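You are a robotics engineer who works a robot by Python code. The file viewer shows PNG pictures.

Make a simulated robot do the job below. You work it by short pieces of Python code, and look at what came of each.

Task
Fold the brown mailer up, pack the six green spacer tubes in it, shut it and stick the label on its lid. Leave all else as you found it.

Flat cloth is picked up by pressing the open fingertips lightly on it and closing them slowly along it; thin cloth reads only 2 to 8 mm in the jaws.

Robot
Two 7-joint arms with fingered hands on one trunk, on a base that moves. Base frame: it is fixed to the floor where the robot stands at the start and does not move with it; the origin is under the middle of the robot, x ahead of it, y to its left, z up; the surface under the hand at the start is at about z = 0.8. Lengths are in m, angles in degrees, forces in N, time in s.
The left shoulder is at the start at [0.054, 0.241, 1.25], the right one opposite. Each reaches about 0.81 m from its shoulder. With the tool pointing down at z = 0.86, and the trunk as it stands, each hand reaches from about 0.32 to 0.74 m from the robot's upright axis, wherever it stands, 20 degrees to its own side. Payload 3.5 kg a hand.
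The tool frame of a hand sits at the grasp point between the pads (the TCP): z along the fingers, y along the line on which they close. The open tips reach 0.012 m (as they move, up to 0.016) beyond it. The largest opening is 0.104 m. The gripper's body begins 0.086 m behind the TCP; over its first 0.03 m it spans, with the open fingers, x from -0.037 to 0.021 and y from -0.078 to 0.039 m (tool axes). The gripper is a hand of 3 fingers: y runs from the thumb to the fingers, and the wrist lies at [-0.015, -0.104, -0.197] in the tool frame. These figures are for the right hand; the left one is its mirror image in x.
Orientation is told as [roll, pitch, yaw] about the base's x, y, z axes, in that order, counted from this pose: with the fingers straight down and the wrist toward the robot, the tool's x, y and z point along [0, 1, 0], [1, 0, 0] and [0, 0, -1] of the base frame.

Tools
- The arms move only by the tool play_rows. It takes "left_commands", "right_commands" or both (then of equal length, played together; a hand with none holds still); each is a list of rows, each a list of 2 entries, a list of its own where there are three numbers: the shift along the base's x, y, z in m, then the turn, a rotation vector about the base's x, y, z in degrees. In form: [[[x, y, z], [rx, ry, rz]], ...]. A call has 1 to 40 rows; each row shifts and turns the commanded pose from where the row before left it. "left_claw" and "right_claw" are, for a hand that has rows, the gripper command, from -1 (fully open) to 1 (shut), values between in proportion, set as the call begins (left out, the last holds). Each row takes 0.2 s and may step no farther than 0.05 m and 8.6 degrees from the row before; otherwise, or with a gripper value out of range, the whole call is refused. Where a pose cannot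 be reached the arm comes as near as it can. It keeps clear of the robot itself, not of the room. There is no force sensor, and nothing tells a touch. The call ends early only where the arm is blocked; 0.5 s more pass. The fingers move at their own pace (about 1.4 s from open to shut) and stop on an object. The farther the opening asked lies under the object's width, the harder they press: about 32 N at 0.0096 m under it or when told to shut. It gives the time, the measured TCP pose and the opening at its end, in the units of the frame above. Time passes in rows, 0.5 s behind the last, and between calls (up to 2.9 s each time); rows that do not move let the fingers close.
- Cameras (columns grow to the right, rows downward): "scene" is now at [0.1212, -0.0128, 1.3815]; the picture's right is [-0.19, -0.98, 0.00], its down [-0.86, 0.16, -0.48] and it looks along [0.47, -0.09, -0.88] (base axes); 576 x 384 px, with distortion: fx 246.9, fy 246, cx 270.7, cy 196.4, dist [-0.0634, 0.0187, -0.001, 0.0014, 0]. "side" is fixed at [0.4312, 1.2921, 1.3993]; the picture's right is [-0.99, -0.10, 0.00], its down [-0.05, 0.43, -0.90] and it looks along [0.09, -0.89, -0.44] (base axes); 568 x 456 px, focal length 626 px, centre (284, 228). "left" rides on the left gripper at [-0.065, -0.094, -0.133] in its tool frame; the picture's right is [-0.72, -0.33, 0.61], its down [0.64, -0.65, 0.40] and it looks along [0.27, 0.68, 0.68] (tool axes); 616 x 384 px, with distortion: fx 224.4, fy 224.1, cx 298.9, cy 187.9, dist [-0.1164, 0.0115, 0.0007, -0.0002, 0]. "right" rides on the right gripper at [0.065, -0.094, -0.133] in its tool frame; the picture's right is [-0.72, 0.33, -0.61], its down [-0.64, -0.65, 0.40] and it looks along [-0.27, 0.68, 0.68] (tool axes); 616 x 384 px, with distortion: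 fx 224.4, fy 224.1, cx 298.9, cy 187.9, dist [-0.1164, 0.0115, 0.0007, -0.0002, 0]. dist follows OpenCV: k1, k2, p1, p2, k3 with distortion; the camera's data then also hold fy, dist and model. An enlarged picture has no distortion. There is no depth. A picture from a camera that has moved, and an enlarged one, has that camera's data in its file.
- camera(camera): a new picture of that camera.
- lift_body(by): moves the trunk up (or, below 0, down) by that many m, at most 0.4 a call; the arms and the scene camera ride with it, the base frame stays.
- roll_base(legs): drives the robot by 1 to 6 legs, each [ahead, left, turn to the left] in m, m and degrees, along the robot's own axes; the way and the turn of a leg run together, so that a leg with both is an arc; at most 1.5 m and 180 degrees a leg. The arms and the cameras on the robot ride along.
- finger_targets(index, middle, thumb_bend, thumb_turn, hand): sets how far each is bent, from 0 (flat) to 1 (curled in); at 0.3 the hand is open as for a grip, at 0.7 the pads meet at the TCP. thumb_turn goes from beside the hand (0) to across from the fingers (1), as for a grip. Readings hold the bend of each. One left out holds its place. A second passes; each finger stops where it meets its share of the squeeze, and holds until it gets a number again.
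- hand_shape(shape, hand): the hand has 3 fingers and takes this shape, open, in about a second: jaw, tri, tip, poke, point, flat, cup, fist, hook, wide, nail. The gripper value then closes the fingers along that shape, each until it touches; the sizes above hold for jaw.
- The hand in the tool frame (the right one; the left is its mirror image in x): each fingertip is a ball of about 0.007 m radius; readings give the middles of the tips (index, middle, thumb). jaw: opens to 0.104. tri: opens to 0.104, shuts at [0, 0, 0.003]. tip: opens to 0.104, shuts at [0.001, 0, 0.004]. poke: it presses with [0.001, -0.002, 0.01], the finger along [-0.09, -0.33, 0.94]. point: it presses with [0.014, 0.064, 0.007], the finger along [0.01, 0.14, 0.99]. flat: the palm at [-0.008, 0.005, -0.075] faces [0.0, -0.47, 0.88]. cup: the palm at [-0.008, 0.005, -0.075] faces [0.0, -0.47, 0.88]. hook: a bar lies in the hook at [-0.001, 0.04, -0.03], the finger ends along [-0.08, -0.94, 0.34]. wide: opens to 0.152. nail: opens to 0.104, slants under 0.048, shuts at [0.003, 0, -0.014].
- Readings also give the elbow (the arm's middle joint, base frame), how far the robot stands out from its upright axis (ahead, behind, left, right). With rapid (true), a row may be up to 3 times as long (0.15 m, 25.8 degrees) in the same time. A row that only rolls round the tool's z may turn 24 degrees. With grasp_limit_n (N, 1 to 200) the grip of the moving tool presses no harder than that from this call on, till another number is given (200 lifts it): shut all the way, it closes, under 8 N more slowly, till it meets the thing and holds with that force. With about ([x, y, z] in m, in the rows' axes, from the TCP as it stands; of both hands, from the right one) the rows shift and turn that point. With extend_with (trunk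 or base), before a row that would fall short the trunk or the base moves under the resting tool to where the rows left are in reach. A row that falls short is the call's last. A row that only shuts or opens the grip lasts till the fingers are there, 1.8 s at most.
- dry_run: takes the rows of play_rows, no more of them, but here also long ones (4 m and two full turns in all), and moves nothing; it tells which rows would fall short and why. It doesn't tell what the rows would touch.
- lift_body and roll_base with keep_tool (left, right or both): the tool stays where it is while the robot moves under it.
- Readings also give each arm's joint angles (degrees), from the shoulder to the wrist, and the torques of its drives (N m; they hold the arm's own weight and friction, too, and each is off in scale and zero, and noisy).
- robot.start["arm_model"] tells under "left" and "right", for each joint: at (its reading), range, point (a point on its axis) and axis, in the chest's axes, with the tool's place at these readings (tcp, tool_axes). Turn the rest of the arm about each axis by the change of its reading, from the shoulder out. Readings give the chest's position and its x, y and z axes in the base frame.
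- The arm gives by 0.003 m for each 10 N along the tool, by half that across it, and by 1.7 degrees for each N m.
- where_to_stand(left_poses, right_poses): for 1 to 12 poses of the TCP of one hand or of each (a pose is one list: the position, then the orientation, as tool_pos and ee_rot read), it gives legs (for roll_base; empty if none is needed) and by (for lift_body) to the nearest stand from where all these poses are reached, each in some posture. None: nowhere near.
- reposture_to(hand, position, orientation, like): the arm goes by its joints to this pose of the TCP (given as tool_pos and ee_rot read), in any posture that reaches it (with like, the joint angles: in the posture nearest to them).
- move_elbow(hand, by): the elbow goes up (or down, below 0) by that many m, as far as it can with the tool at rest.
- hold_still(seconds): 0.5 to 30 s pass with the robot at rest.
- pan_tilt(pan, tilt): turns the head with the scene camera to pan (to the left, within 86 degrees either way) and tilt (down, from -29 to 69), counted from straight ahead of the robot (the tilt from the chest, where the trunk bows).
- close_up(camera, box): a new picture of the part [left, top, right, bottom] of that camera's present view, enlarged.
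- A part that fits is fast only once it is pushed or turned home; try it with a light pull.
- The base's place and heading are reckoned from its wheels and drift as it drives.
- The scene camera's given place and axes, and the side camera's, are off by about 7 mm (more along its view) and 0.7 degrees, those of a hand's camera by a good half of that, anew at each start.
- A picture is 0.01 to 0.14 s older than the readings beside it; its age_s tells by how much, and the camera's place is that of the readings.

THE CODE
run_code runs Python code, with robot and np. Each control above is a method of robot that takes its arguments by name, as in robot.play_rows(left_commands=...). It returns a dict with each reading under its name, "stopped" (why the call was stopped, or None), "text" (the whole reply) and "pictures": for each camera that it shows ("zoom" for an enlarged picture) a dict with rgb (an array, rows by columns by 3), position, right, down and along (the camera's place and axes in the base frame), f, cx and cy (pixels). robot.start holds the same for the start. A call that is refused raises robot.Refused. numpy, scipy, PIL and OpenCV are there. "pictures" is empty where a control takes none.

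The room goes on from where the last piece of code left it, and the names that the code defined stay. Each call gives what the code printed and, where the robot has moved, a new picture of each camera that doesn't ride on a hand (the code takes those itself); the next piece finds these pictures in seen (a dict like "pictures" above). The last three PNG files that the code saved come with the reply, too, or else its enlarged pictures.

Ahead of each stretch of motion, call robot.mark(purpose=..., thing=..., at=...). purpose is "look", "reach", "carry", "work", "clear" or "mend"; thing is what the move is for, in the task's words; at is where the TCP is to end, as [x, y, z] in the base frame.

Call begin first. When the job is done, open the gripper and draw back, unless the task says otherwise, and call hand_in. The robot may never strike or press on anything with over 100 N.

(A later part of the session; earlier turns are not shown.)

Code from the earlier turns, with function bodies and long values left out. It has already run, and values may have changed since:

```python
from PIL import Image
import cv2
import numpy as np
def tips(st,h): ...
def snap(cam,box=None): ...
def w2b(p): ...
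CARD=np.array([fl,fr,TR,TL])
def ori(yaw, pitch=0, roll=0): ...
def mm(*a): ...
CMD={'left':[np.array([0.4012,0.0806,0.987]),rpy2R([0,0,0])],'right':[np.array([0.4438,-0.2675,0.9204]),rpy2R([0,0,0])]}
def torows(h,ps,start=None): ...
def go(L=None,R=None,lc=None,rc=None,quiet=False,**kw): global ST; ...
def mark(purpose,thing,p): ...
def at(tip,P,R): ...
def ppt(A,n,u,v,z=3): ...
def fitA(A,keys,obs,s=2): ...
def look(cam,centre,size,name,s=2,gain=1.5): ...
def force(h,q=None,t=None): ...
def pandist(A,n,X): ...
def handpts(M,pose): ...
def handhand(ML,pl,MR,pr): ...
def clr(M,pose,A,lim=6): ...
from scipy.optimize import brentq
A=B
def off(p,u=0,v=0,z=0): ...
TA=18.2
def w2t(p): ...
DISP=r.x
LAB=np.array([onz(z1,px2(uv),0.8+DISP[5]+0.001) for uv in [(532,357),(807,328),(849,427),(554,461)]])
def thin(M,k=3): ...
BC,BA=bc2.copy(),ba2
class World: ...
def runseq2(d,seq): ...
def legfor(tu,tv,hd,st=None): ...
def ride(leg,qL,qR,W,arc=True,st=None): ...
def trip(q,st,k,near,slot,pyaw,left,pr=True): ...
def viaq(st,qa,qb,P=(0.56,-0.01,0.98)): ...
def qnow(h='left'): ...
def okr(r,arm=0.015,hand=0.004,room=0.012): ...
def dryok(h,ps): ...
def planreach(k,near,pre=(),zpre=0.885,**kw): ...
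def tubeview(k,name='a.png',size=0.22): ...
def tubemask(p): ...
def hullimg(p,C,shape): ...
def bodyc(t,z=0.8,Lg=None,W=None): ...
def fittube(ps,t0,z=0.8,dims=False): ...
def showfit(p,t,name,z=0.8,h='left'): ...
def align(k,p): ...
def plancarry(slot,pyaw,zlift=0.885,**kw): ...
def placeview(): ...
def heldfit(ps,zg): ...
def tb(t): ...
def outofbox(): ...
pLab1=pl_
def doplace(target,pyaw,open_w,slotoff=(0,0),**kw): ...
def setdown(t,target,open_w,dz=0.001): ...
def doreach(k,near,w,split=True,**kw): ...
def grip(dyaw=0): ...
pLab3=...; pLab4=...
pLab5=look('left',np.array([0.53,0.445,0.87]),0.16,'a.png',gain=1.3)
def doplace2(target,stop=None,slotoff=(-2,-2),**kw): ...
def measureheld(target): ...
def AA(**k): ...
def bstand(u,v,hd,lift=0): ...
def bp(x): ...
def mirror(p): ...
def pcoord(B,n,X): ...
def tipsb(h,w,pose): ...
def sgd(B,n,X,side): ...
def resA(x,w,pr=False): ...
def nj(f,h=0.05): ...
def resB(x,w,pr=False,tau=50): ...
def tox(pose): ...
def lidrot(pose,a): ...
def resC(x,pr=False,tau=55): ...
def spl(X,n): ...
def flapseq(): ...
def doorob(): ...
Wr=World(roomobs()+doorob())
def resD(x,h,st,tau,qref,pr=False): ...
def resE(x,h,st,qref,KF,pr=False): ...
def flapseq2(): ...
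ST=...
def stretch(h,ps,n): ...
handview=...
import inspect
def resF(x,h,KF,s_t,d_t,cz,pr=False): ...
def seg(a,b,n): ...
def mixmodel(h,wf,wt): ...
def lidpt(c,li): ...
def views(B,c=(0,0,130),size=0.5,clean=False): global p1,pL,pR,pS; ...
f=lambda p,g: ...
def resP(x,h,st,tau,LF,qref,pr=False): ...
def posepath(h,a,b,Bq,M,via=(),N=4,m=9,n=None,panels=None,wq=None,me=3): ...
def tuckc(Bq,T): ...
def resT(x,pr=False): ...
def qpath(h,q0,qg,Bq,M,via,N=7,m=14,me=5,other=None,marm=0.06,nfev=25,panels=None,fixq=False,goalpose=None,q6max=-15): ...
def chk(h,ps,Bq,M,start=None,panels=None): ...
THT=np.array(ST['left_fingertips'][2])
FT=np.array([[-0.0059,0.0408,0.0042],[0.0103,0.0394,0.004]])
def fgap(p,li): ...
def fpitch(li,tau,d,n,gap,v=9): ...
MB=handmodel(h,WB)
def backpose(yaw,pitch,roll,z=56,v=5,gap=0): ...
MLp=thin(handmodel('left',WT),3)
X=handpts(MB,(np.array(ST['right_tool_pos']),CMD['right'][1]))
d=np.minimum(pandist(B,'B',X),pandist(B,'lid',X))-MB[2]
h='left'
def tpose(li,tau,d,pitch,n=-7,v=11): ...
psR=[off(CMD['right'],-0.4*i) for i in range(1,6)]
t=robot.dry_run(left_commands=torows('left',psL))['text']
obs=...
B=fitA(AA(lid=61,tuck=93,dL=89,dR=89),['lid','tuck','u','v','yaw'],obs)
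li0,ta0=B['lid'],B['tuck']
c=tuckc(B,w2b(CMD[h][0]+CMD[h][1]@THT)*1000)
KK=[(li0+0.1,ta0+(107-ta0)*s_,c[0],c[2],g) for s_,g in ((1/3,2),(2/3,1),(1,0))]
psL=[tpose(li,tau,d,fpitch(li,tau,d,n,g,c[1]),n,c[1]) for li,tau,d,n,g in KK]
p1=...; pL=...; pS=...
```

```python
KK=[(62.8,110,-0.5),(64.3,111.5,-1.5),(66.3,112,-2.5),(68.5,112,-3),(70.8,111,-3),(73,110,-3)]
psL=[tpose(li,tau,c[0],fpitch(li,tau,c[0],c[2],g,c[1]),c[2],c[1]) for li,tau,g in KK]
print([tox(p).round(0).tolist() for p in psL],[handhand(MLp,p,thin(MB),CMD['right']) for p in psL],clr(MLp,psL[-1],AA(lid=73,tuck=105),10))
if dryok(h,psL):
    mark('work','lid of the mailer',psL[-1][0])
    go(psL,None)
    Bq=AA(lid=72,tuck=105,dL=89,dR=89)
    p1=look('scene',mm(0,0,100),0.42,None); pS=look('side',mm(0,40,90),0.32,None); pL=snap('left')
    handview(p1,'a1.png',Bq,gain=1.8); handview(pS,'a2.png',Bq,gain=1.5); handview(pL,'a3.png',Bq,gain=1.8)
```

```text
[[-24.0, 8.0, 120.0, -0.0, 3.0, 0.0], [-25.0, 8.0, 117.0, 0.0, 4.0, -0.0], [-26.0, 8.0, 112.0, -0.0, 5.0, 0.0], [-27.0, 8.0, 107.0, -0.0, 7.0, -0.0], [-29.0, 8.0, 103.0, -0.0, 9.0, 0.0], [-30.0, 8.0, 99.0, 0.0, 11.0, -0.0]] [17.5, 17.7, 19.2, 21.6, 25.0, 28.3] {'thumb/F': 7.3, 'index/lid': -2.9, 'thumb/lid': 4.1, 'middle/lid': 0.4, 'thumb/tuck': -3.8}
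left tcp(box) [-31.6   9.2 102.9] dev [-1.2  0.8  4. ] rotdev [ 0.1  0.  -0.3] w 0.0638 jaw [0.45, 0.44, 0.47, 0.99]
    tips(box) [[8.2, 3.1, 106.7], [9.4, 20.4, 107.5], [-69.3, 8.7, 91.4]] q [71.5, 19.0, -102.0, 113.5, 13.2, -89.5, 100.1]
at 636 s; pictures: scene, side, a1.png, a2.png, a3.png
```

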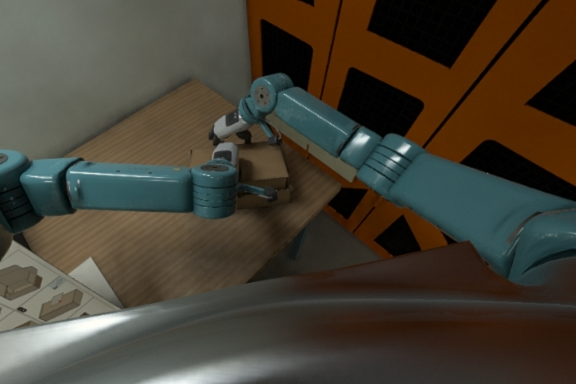

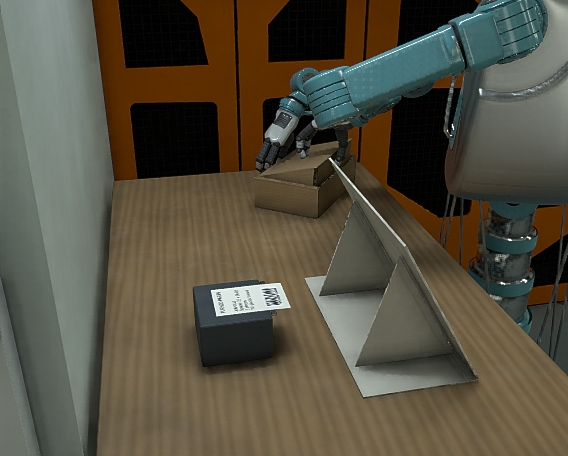

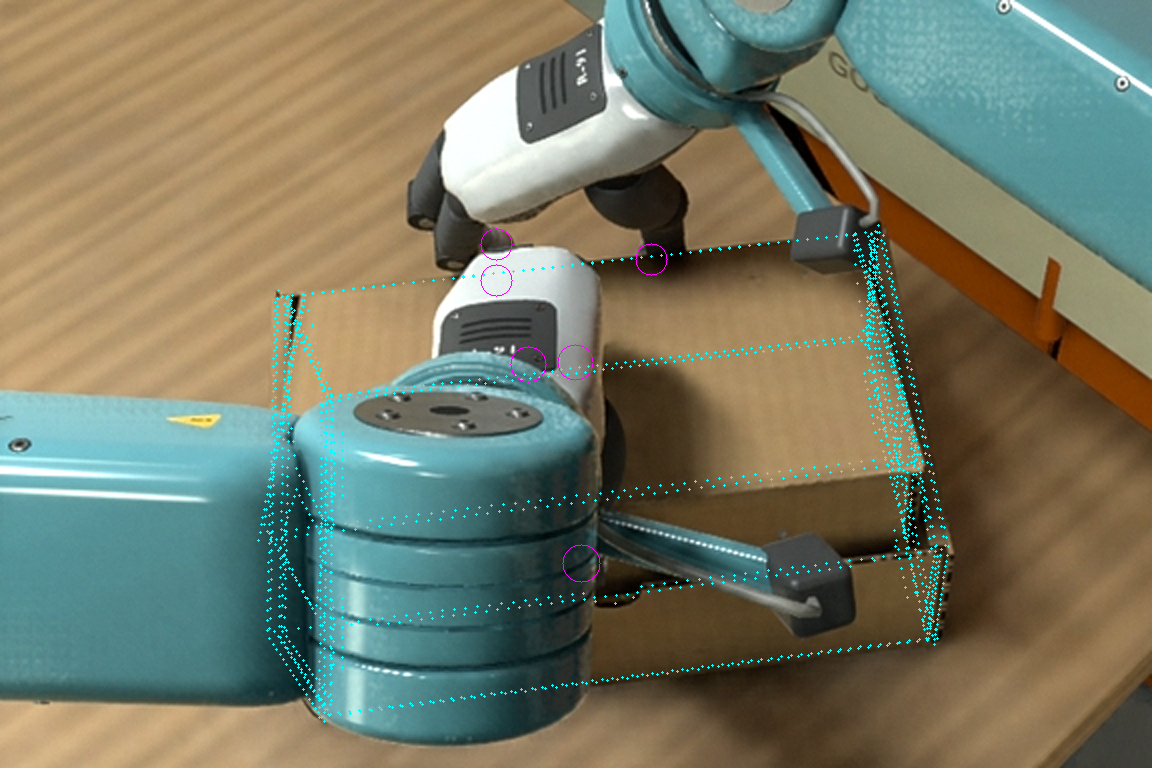

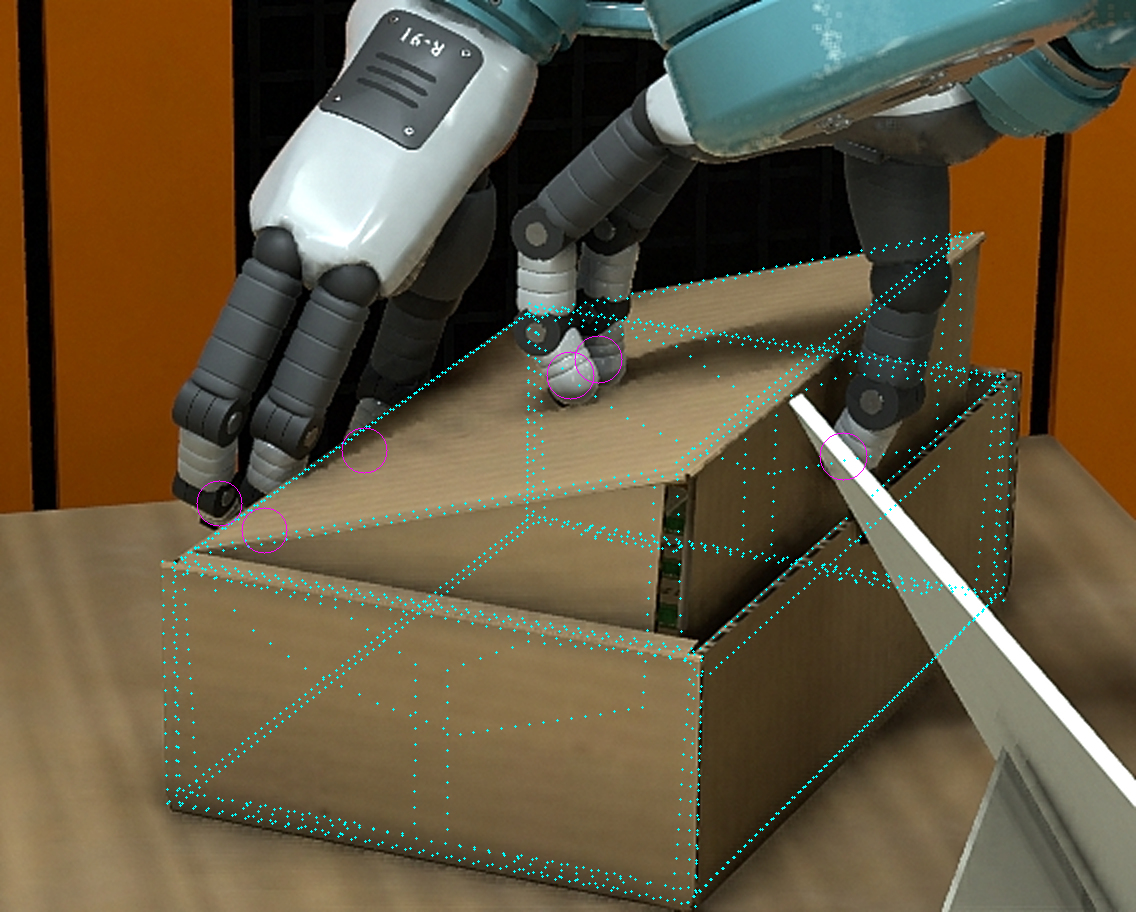

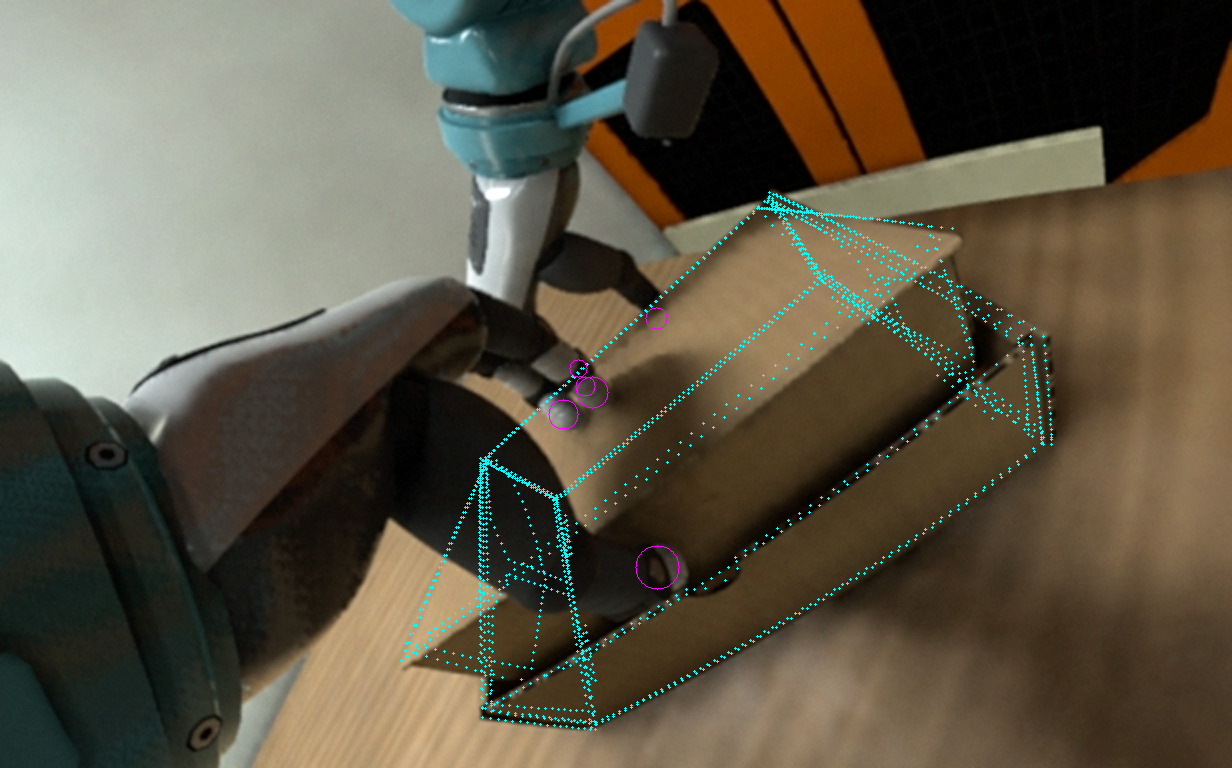

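```python
FM=FT.mean(0); f0=fgap(CMD[h],73).mean(0); print(f0)
def fpose(li,r,gap,pitch,v=None): return at(FM,mm(ppt(AA(lid=li),'lid',151.5+r,f0[1] if v is None else v,-7-gap)),ori(0,pitch,0))
r0=f0[0]-151.5
KK=[(73.3,r0+4,-3,7),(74.5,r0+8,-3,2.5),(77,r0+10,-3.5,-2),(80.5,r0+11,-4,-6),(84,r0+11,-4,-8.5),(87.5,r0+11,-4.5,-10),(90,r0+11,-5.5,-10.5)]
psL=[fpose(*k) for k in KK]
for k,p in zip(KK,psL):
    tau=min(105,brentq(lambda t_:pcoord(AA(lid=k[0],tuck=t_),'tuck',ppt(A,'F',-151.3,0,3))[2],70,120))
    print(tox(p).round(0),round(tau),{a:b for a,b in clr(MLp,p,AA(lid=k[0],tuck=tau),12).items() if a.startswith('thumb')},handhand(MLp,p,thin(MB),CMD['right']))
if dryok(h,psL):
    go(psL,None)
    Bq=AA(lid=90,tuck=90,dL=89,dR=89); print(force('left'))
    p1=look('scene',mm(0,0,70),0.42,None); pS=look('side',mm(0,40,70),0.32,None); pL=snap('left')
    handview(p1,'a1.png',None,gain=1.8); handview(pS,'a2.png',None,gain=1.5); handview(pL,'a3.png',None,gain=1.8)
```

```text
[232.0765  11.1124  -4.    ]
[-35.   8. 103.   0.   7.  -0.] 97 {'thumb/lid': 5.5, 'thumb/tuck': -2.1} 29.3
[-39.   8. 105.   0.   2.  -0.] 96 {'thumb/lid': 7.6, 'thumb/tuck': 3.4} 31.0
[-42.   8. 105.  -0.  -2.  -0.] 95 {'thumb/lid': 8.7, 'thumb/tuck': 6.5} 31.7
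[-44.   8. 102.  -0.  -6.  -0.] 92 {'thumb/lid': 9.3, 'thumb/tuck': 8.0} 32.1
[-44.   8.  98.  -0.  -9.  -0.] 89 {'thumb/lid': 11.0, 'thumb/tuck': 10.5} 32.8
[-45.   8.  93.   0. -10.  -0.] 82 {} 33.7
Traceback (most recent call last):
  File "code258", line 7, in <module>
    tau=min(105,brentq(lambda t_:pcoord(AA(lid=k[0],tuck=t_),'tuck',ppt(A,'F',-151.3,0,3))[2],70,120))
                ~~~~~~^^^^^^^^^^^^^^^^^^^^^^^^^^^^^^^^^^^^^^^^^^^^^^^^^^^^^^^^^^^^^^^^^^^^^^^^^^^^^^^
ValueError: f(a) and f(b) must have different signs
at 636 s; pictures: none, as the robot has not moved
```

```python
print(tox(psL[-1]).round(0),clr(MLp,psL[-1],AA(lid=90,tuck=90),12))
if dryok(h,psL):
    go(psL,None)
    Bq=AA(lid=90,tuck=90,dL=89,dR=89); print(force('left'))
    p1=look('scene',mm(0,0,70),0.42,None); pS=look('side',mm(0,40,70),0.32,None); pL=snap('left')
    handview(p1,'a1.png',None,gain=1.8); handview(pS,'a2.png',None,gain=1.5); handview(pL,'a3.png',None,gain=1.8)
```

```text
[-45.   8.  88.   0. -11.   0.] {'index/lid': -4.6, 'middle/lid': -2.7}
left tcp(box) [-43.9   7.8  92.8] dev [ 1.2 -0.6  4.5] rotdev [-0.1 -0.5  0.5] w 0.0626 jaw [0.45, 0.45, 0.47, 1.0]
    tips(box) [[-5.4, 2.3, 81.8], [-6.7, 19.1, 82.0], [-84.2, 7.3, 97.4]] q [73.0, 18.6, -93.6, 104.9, 39.6, -84.2, 88.3]
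[-3.8  1.4 -2.6]
at 638 s; pictures: scene, side, a1.png, a2.png, a3.png
```

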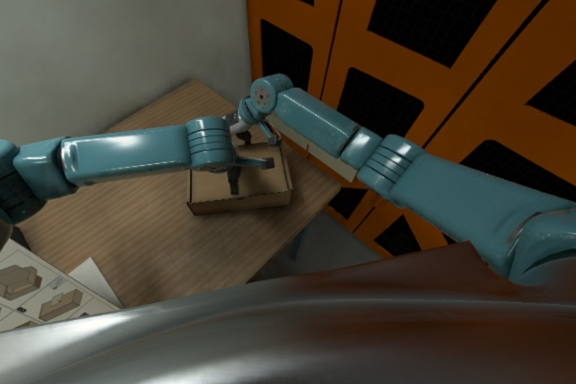

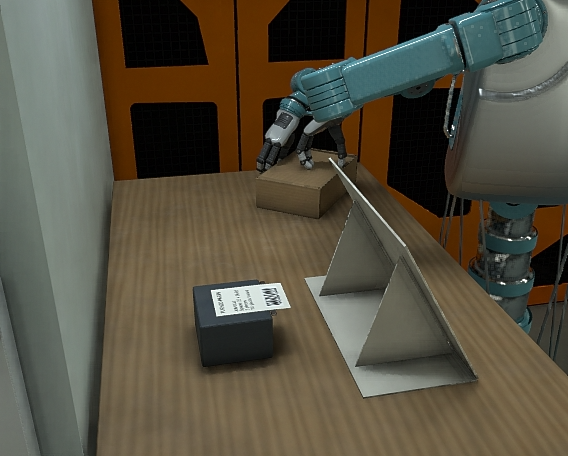

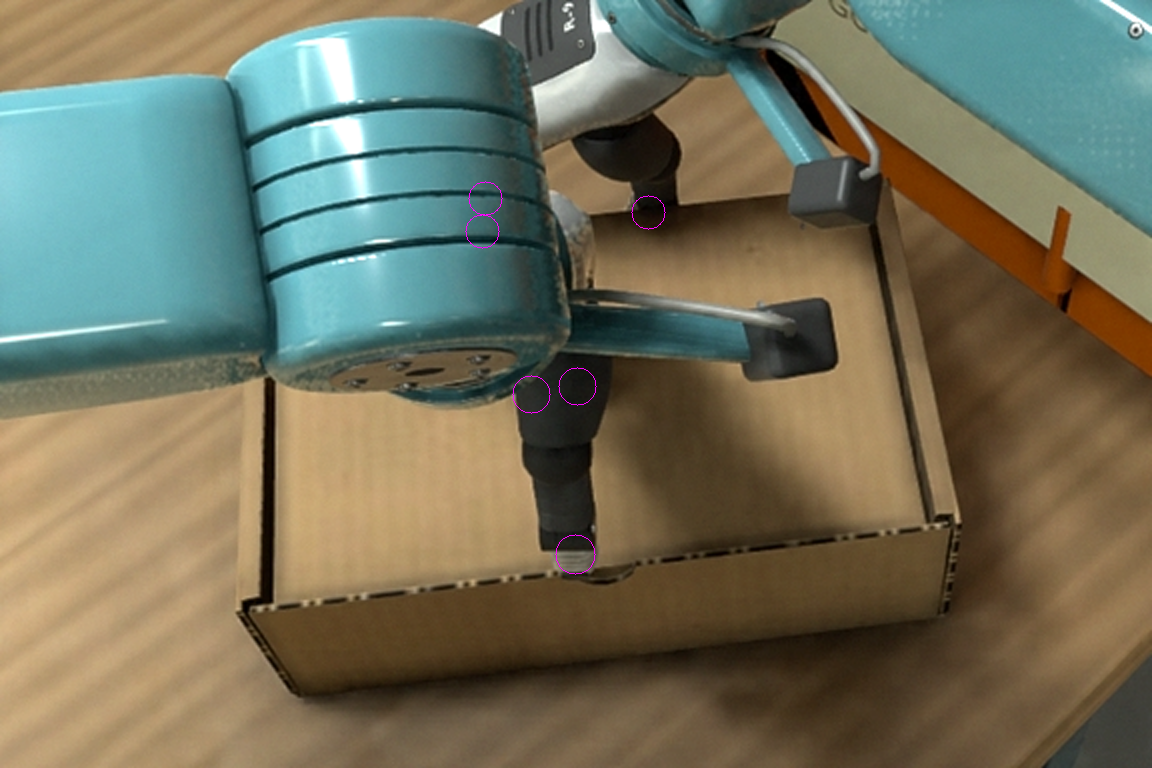

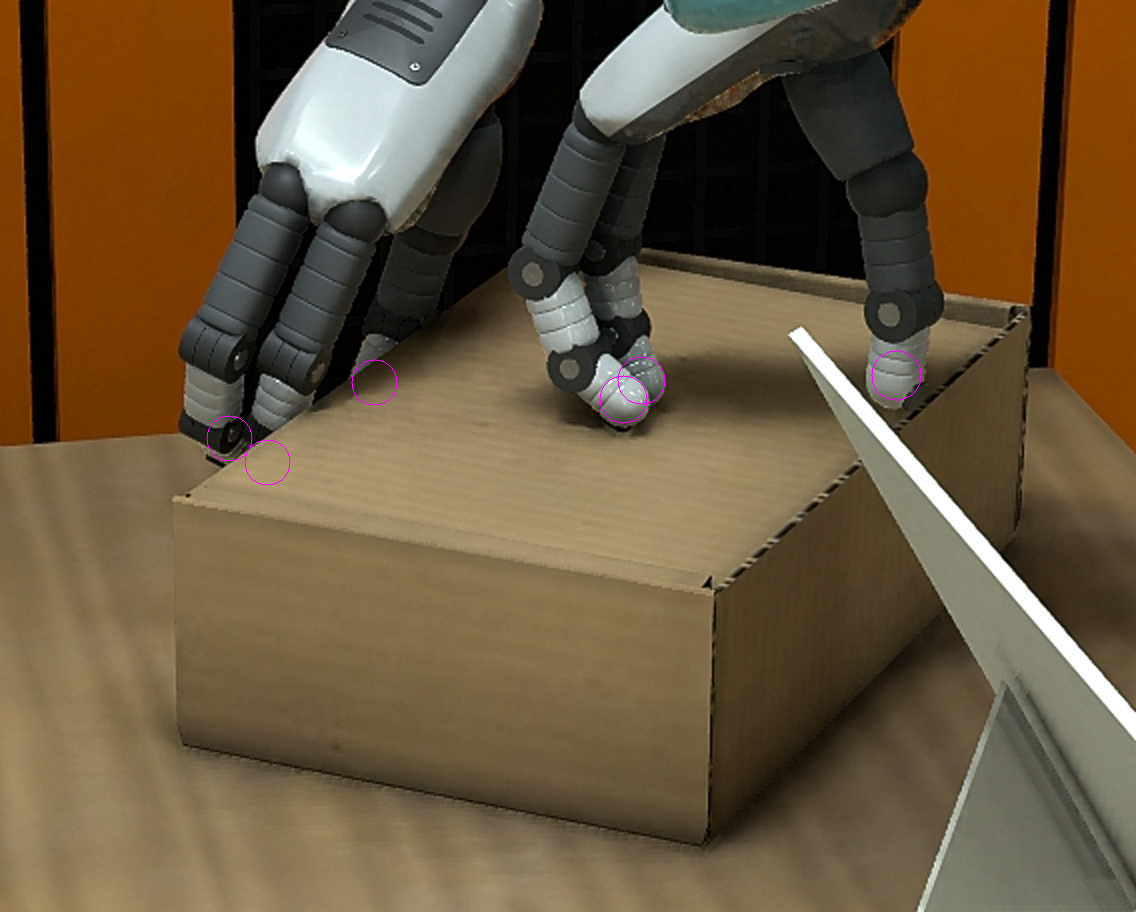

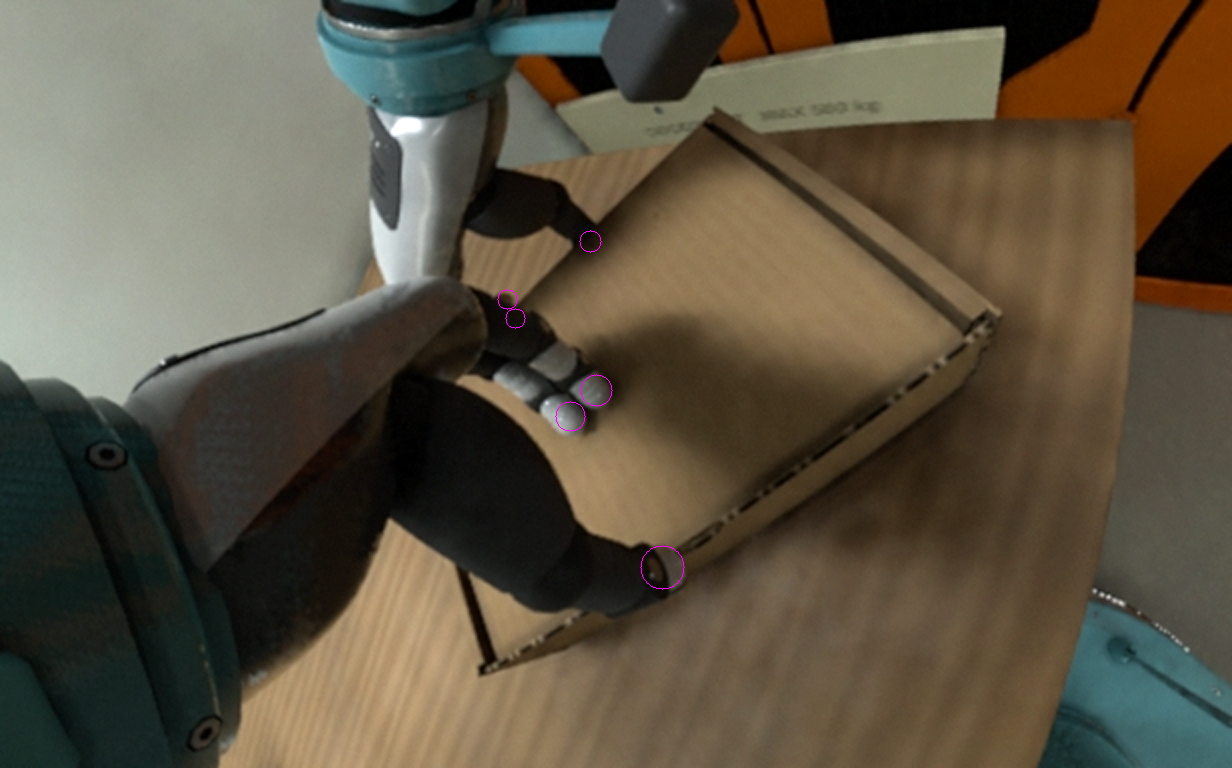

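```python
print(LAB,DISP)
Lc=np.r_[np.mean(LAB,axis=0)[:2],0.87]
a=look('side',Lc-np.array([0,0,0.015]),0.2,'a1.png',gain=1.3)
ims=[]
for p in (pLab1,pLab3,pLab4,pLab5):
    print(p['rgb'].shape,np.round(p['position'],3)); ims.append(cv2.resize(np.clip(p['rgb']*1.2,0,255).astype(np.uint8),(900,560),interpolation=cv2.INTER_CUBIC))
Image.fromarray(np.vstack([np.hstack(ims[:2]),np.hstack(ims[2:])])).save('a2.png')
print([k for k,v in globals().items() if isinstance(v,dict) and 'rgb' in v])
import os; print(sorted(os.listdir('.')))
```

```text
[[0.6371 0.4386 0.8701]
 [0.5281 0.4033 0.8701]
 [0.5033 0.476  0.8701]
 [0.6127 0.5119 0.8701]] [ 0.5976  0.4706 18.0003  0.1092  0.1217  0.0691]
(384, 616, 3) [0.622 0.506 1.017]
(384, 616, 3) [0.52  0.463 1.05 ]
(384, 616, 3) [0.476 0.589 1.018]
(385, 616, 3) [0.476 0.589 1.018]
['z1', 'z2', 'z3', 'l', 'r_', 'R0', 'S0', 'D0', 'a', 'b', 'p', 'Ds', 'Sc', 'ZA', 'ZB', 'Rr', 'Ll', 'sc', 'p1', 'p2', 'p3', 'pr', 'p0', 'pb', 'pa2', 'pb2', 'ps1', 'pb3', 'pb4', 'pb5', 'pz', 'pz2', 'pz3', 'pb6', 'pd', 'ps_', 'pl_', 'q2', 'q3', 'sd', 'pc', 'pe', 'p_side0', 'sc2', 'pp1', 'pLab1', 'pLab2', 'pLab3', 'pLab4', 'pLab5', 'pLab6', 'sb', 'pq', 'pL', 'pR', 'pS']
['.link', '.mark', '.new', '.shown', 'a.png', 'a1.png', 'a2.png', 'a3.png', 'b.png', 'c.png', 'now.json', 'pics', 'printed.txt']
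at 638 s; pictures: a1.png, a2.png
```

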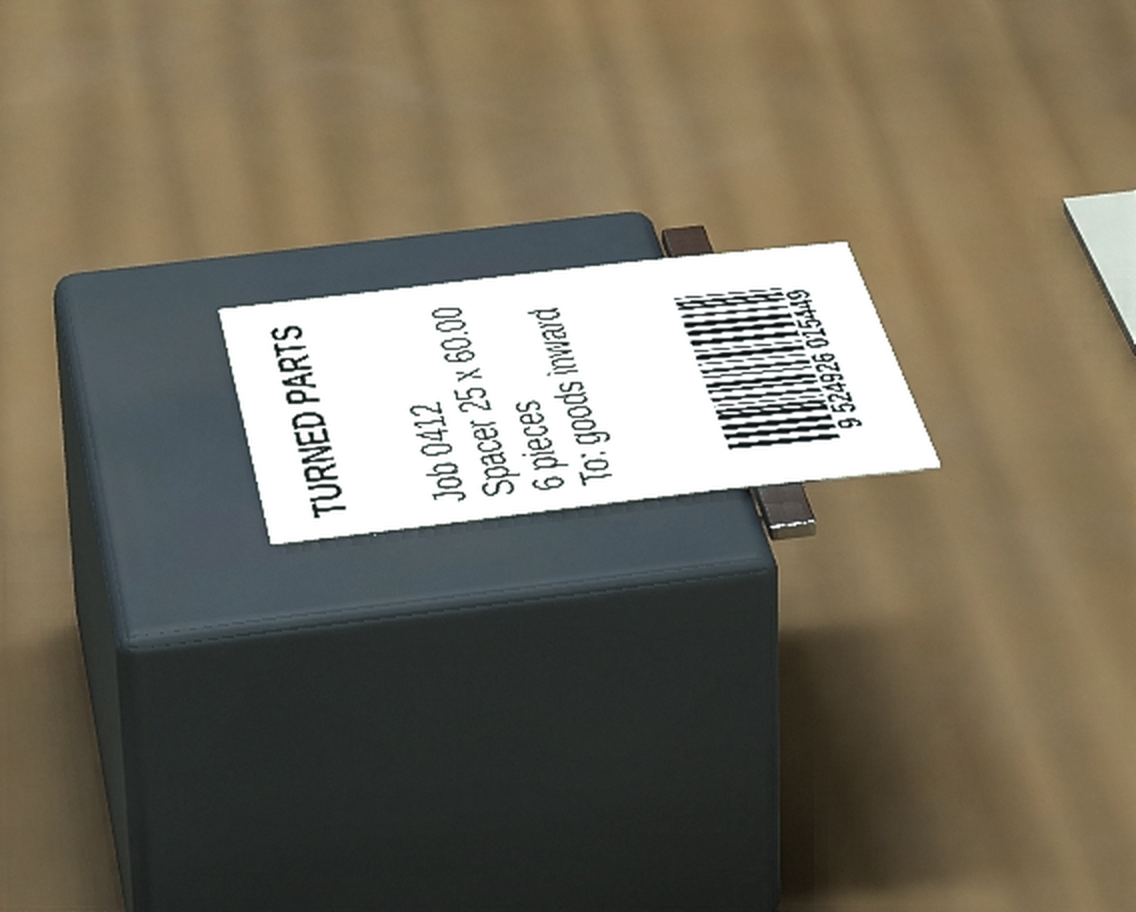

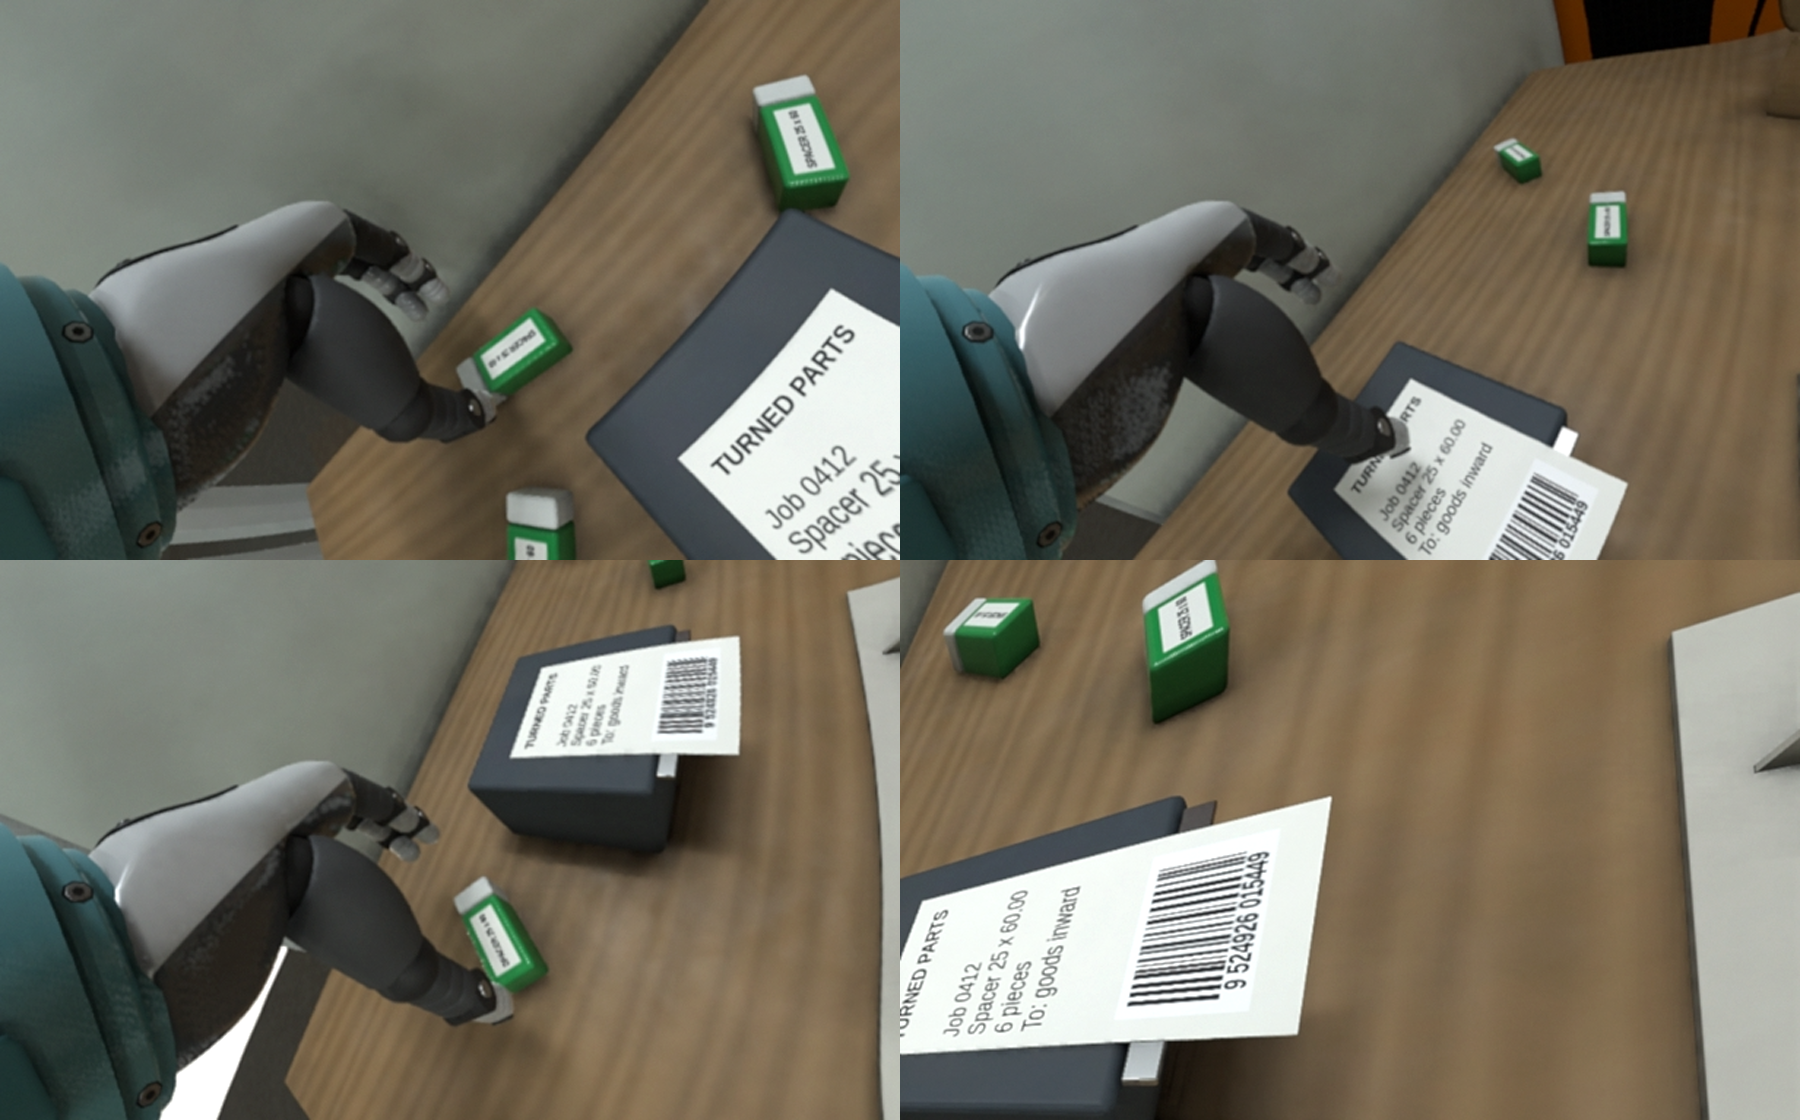

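```python
names=[k for k,v in globals().items() if isinstance(v,dict) and 'rgb' in v]
T_=[]
for k in names:
    im=cv2.resize(globals()[k]['rgb'].astype(np.uint8),(225,150),interpolation=cv2.INTER_AREA).copy(); cv2.putText(im,k,(4,18),0,0.6,(255,255,0),2); T_.append(im)
while len(T_)%8: T_.append(np.zeros_like(T_[0]))
Image.fromarray(np.vstack([np.hstack(T_[i:i+8]) for i in range(0,len(T_),8)])).save('a1.png')
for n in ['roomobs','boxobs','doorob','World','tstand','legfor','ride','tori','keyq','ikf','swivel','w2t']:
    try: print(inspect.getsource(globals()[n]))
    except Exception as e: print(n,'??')
```

```text
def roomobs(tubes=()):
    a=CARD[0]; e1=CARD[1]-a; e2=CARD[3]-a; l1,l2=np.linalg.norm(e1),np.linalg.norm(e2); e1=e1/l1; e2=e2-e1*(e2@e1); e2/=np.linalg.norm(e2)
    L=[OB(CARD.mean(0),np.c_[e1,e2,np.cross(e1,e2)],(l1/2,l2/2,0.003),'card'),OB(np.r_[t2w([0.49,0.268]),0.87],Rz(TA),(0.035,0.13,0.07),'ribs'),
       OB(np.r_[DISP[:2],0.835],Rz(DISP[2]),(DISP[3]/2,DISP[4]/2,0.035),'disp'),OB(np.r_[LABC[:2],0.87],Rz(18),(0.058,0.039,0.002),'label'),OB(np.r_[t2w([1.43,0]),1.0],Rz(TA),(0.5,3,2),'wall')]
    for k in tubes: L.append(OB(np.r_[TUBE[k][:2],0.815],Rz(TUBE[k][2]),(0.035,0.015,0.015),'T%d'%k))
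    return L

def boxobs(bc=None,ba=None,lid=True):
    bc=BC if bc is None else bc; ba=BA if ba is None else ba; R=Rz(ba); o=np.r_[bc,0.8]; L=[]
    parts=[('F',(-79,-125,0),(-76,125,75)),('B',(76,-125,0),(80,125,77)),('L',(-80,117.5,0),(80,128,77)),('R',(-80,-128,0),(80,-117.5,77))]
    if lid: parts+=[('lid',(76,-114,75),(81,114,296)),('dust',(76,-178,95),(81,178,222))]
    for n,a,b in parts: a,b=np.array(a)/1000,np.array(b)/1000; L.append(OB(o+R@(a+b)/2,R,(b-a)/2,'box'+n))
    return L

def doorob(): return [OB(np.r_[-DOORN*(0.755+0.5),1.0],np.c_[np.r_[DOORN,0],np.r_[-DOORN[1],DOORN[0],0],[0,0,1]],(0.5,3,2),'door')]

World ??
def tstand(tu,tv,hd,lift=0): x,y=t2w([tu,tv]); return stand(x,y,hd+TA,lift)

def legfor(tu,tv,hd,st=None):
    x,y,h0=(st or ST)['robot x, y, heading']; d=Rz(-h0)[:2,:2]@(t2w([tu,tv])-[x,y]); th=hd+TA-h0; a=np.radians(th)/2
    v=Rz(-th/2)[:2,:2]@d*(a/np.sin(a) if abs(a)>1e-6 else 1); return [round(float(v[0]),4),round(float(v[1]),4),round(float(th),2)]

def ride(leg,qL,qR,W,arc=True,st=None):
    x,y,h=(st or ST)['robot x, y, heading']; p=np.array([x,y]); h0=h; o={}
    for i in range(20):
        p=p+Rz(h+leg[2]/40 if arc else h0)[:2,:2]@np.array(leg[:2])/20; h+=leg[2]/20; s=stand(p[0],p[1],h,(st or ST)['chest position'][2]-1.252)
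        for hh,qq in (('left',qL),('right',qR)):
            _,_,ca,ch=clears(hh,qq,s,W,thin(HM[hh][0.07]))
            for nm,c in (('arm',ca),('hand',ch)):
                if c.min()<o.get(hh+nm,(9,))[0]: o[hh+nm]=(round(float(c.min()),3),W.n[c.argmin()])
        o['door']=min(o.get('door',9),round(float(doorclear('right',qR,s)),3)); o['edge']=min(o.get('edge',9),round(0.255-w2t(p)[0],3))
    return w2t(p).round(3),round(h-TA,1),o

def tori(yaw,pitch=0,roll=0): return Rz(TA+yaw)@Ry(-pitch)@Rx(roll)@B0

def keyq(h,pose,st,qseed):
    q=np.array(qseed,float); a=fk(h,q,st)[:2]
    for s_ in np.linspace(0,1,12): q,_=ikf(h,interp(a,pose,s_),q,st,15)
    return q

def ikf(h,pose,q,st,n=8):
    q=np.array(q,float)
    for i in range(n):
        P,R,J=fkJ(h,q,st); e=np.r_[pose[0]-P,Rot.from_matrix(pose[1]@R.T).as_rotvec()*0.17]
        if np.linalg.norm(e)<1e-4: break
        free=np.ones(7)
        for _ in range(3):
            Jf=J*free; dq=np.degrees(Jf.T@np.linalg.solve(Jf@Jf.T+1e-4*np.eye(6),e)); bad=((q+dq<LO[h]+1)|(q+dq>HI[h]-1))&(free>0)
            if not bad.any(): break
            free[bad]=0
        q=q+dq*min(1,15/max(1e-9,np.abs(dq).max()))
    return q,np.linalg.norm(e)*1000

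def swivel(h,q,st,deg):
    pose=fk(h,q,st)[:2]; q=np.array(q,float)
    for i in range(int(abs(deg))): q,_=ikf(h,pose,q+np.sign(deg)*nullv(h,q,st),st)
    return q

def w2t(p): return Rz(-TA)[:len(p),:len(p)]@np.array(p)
at 638 s; pictures: a1.png
```

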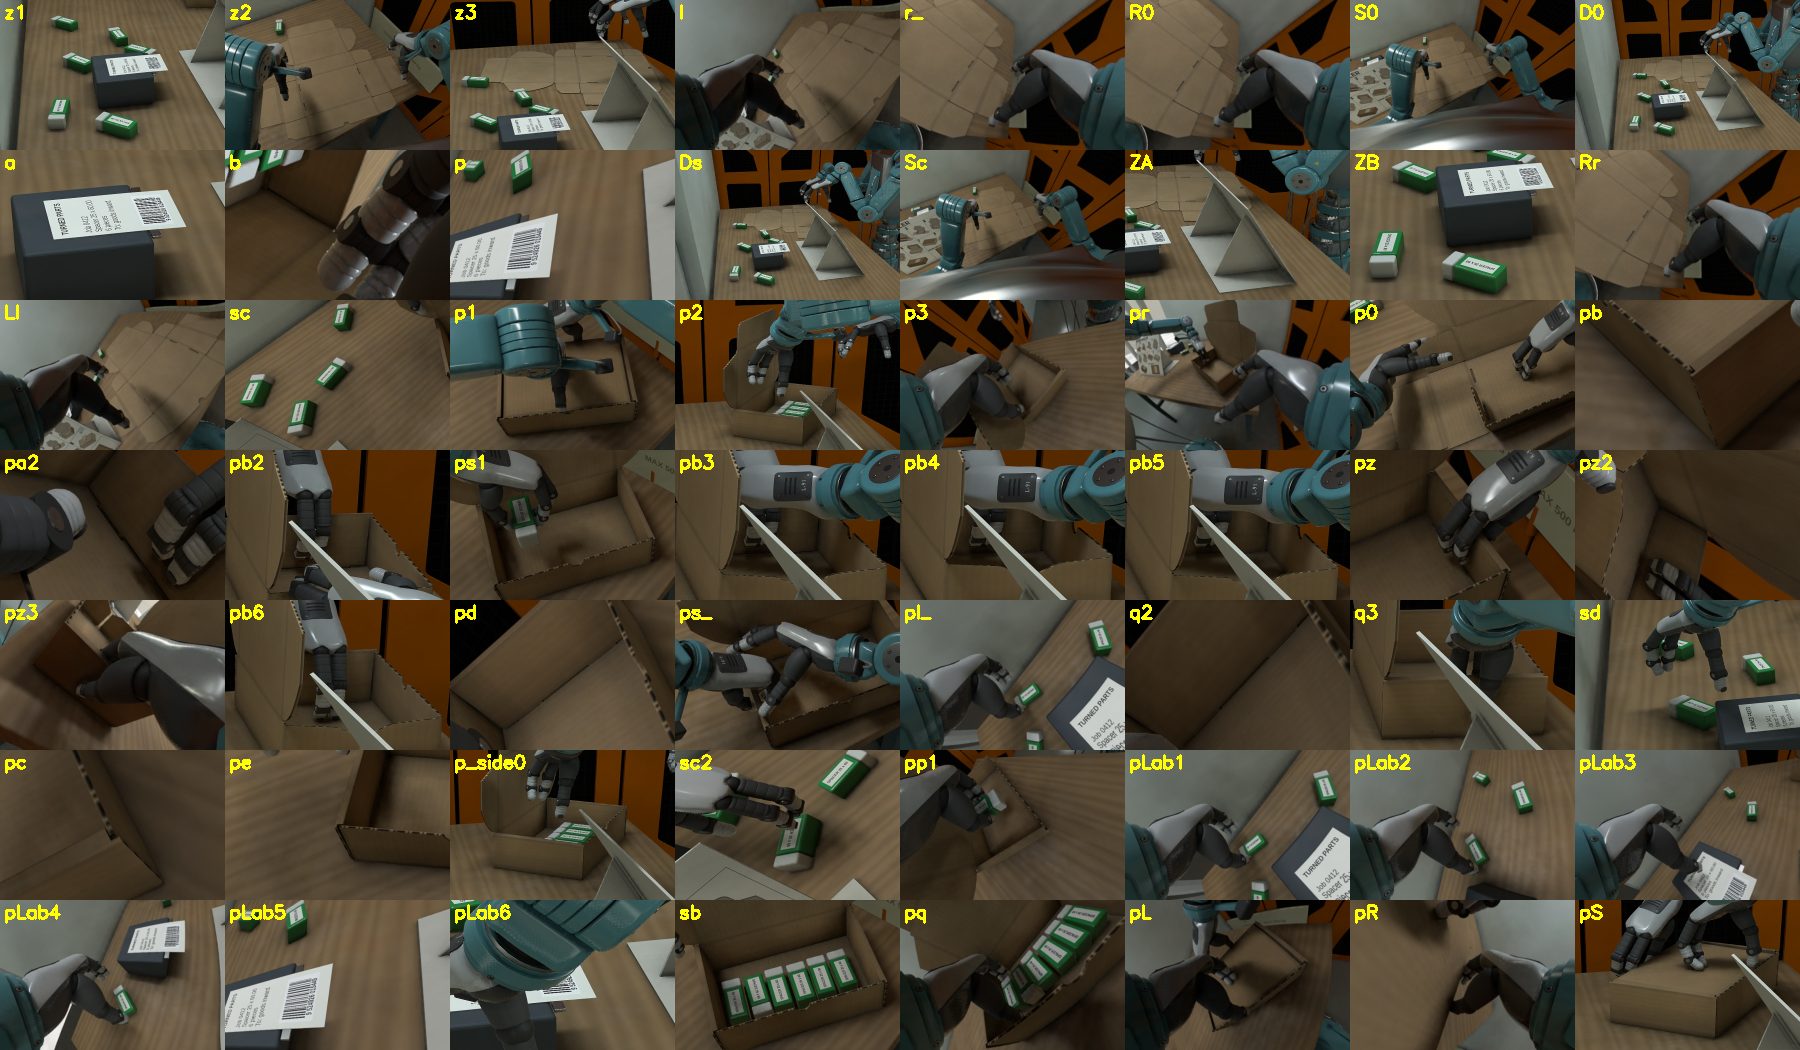

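```python
a=snap('scene',[0,235,135,325]); Image.fromarray(np.clip(a['rgb']*1.3,0,255).astype(np.uint8)).resize((1152,768),Image.LANCZOS).save('a1.png')
print(np.array([w2t(c) for c in CARD]).round(3), w2t(np.r_[BC,0]).round(3), BA-TA, ST['robot x, y, heading'],w2t(np.array(ST['robot x, y, heading'][:2])))
print({k:v for k,v in ST.items() if 'stands' in k or 'out' in k})
print(type(Wr),Wr.n, [ (k,type(v)) for k,v in vars(Wr).items()])
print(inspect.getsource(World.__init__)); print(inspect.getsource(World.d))
```

```text
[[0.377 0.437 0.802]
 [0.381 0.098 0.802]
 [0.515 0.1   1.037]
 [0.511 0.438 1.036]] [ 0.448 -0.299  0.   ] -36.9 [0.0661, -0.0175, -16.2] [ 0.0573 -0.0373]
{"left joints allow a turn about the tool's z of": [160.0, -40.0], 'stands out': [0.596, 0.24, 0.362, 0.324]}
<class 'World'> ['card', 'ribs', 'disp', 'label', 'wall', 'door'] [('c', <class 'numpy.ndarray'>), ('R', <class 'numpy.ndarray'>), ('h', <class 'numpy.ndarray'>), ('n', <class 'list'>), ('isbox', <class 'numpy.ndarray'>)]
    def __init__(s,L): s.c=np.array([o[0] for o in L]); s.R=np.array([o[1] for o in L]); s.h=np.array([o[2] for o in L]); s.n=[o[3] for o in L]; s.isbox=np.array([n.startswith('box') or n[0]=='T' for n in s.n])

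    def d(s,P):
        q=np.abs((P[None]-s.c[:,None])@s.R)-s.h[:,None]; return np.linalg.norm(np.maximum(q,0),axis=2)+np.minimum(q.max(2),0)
at 638 s; pictures: a1.png
```

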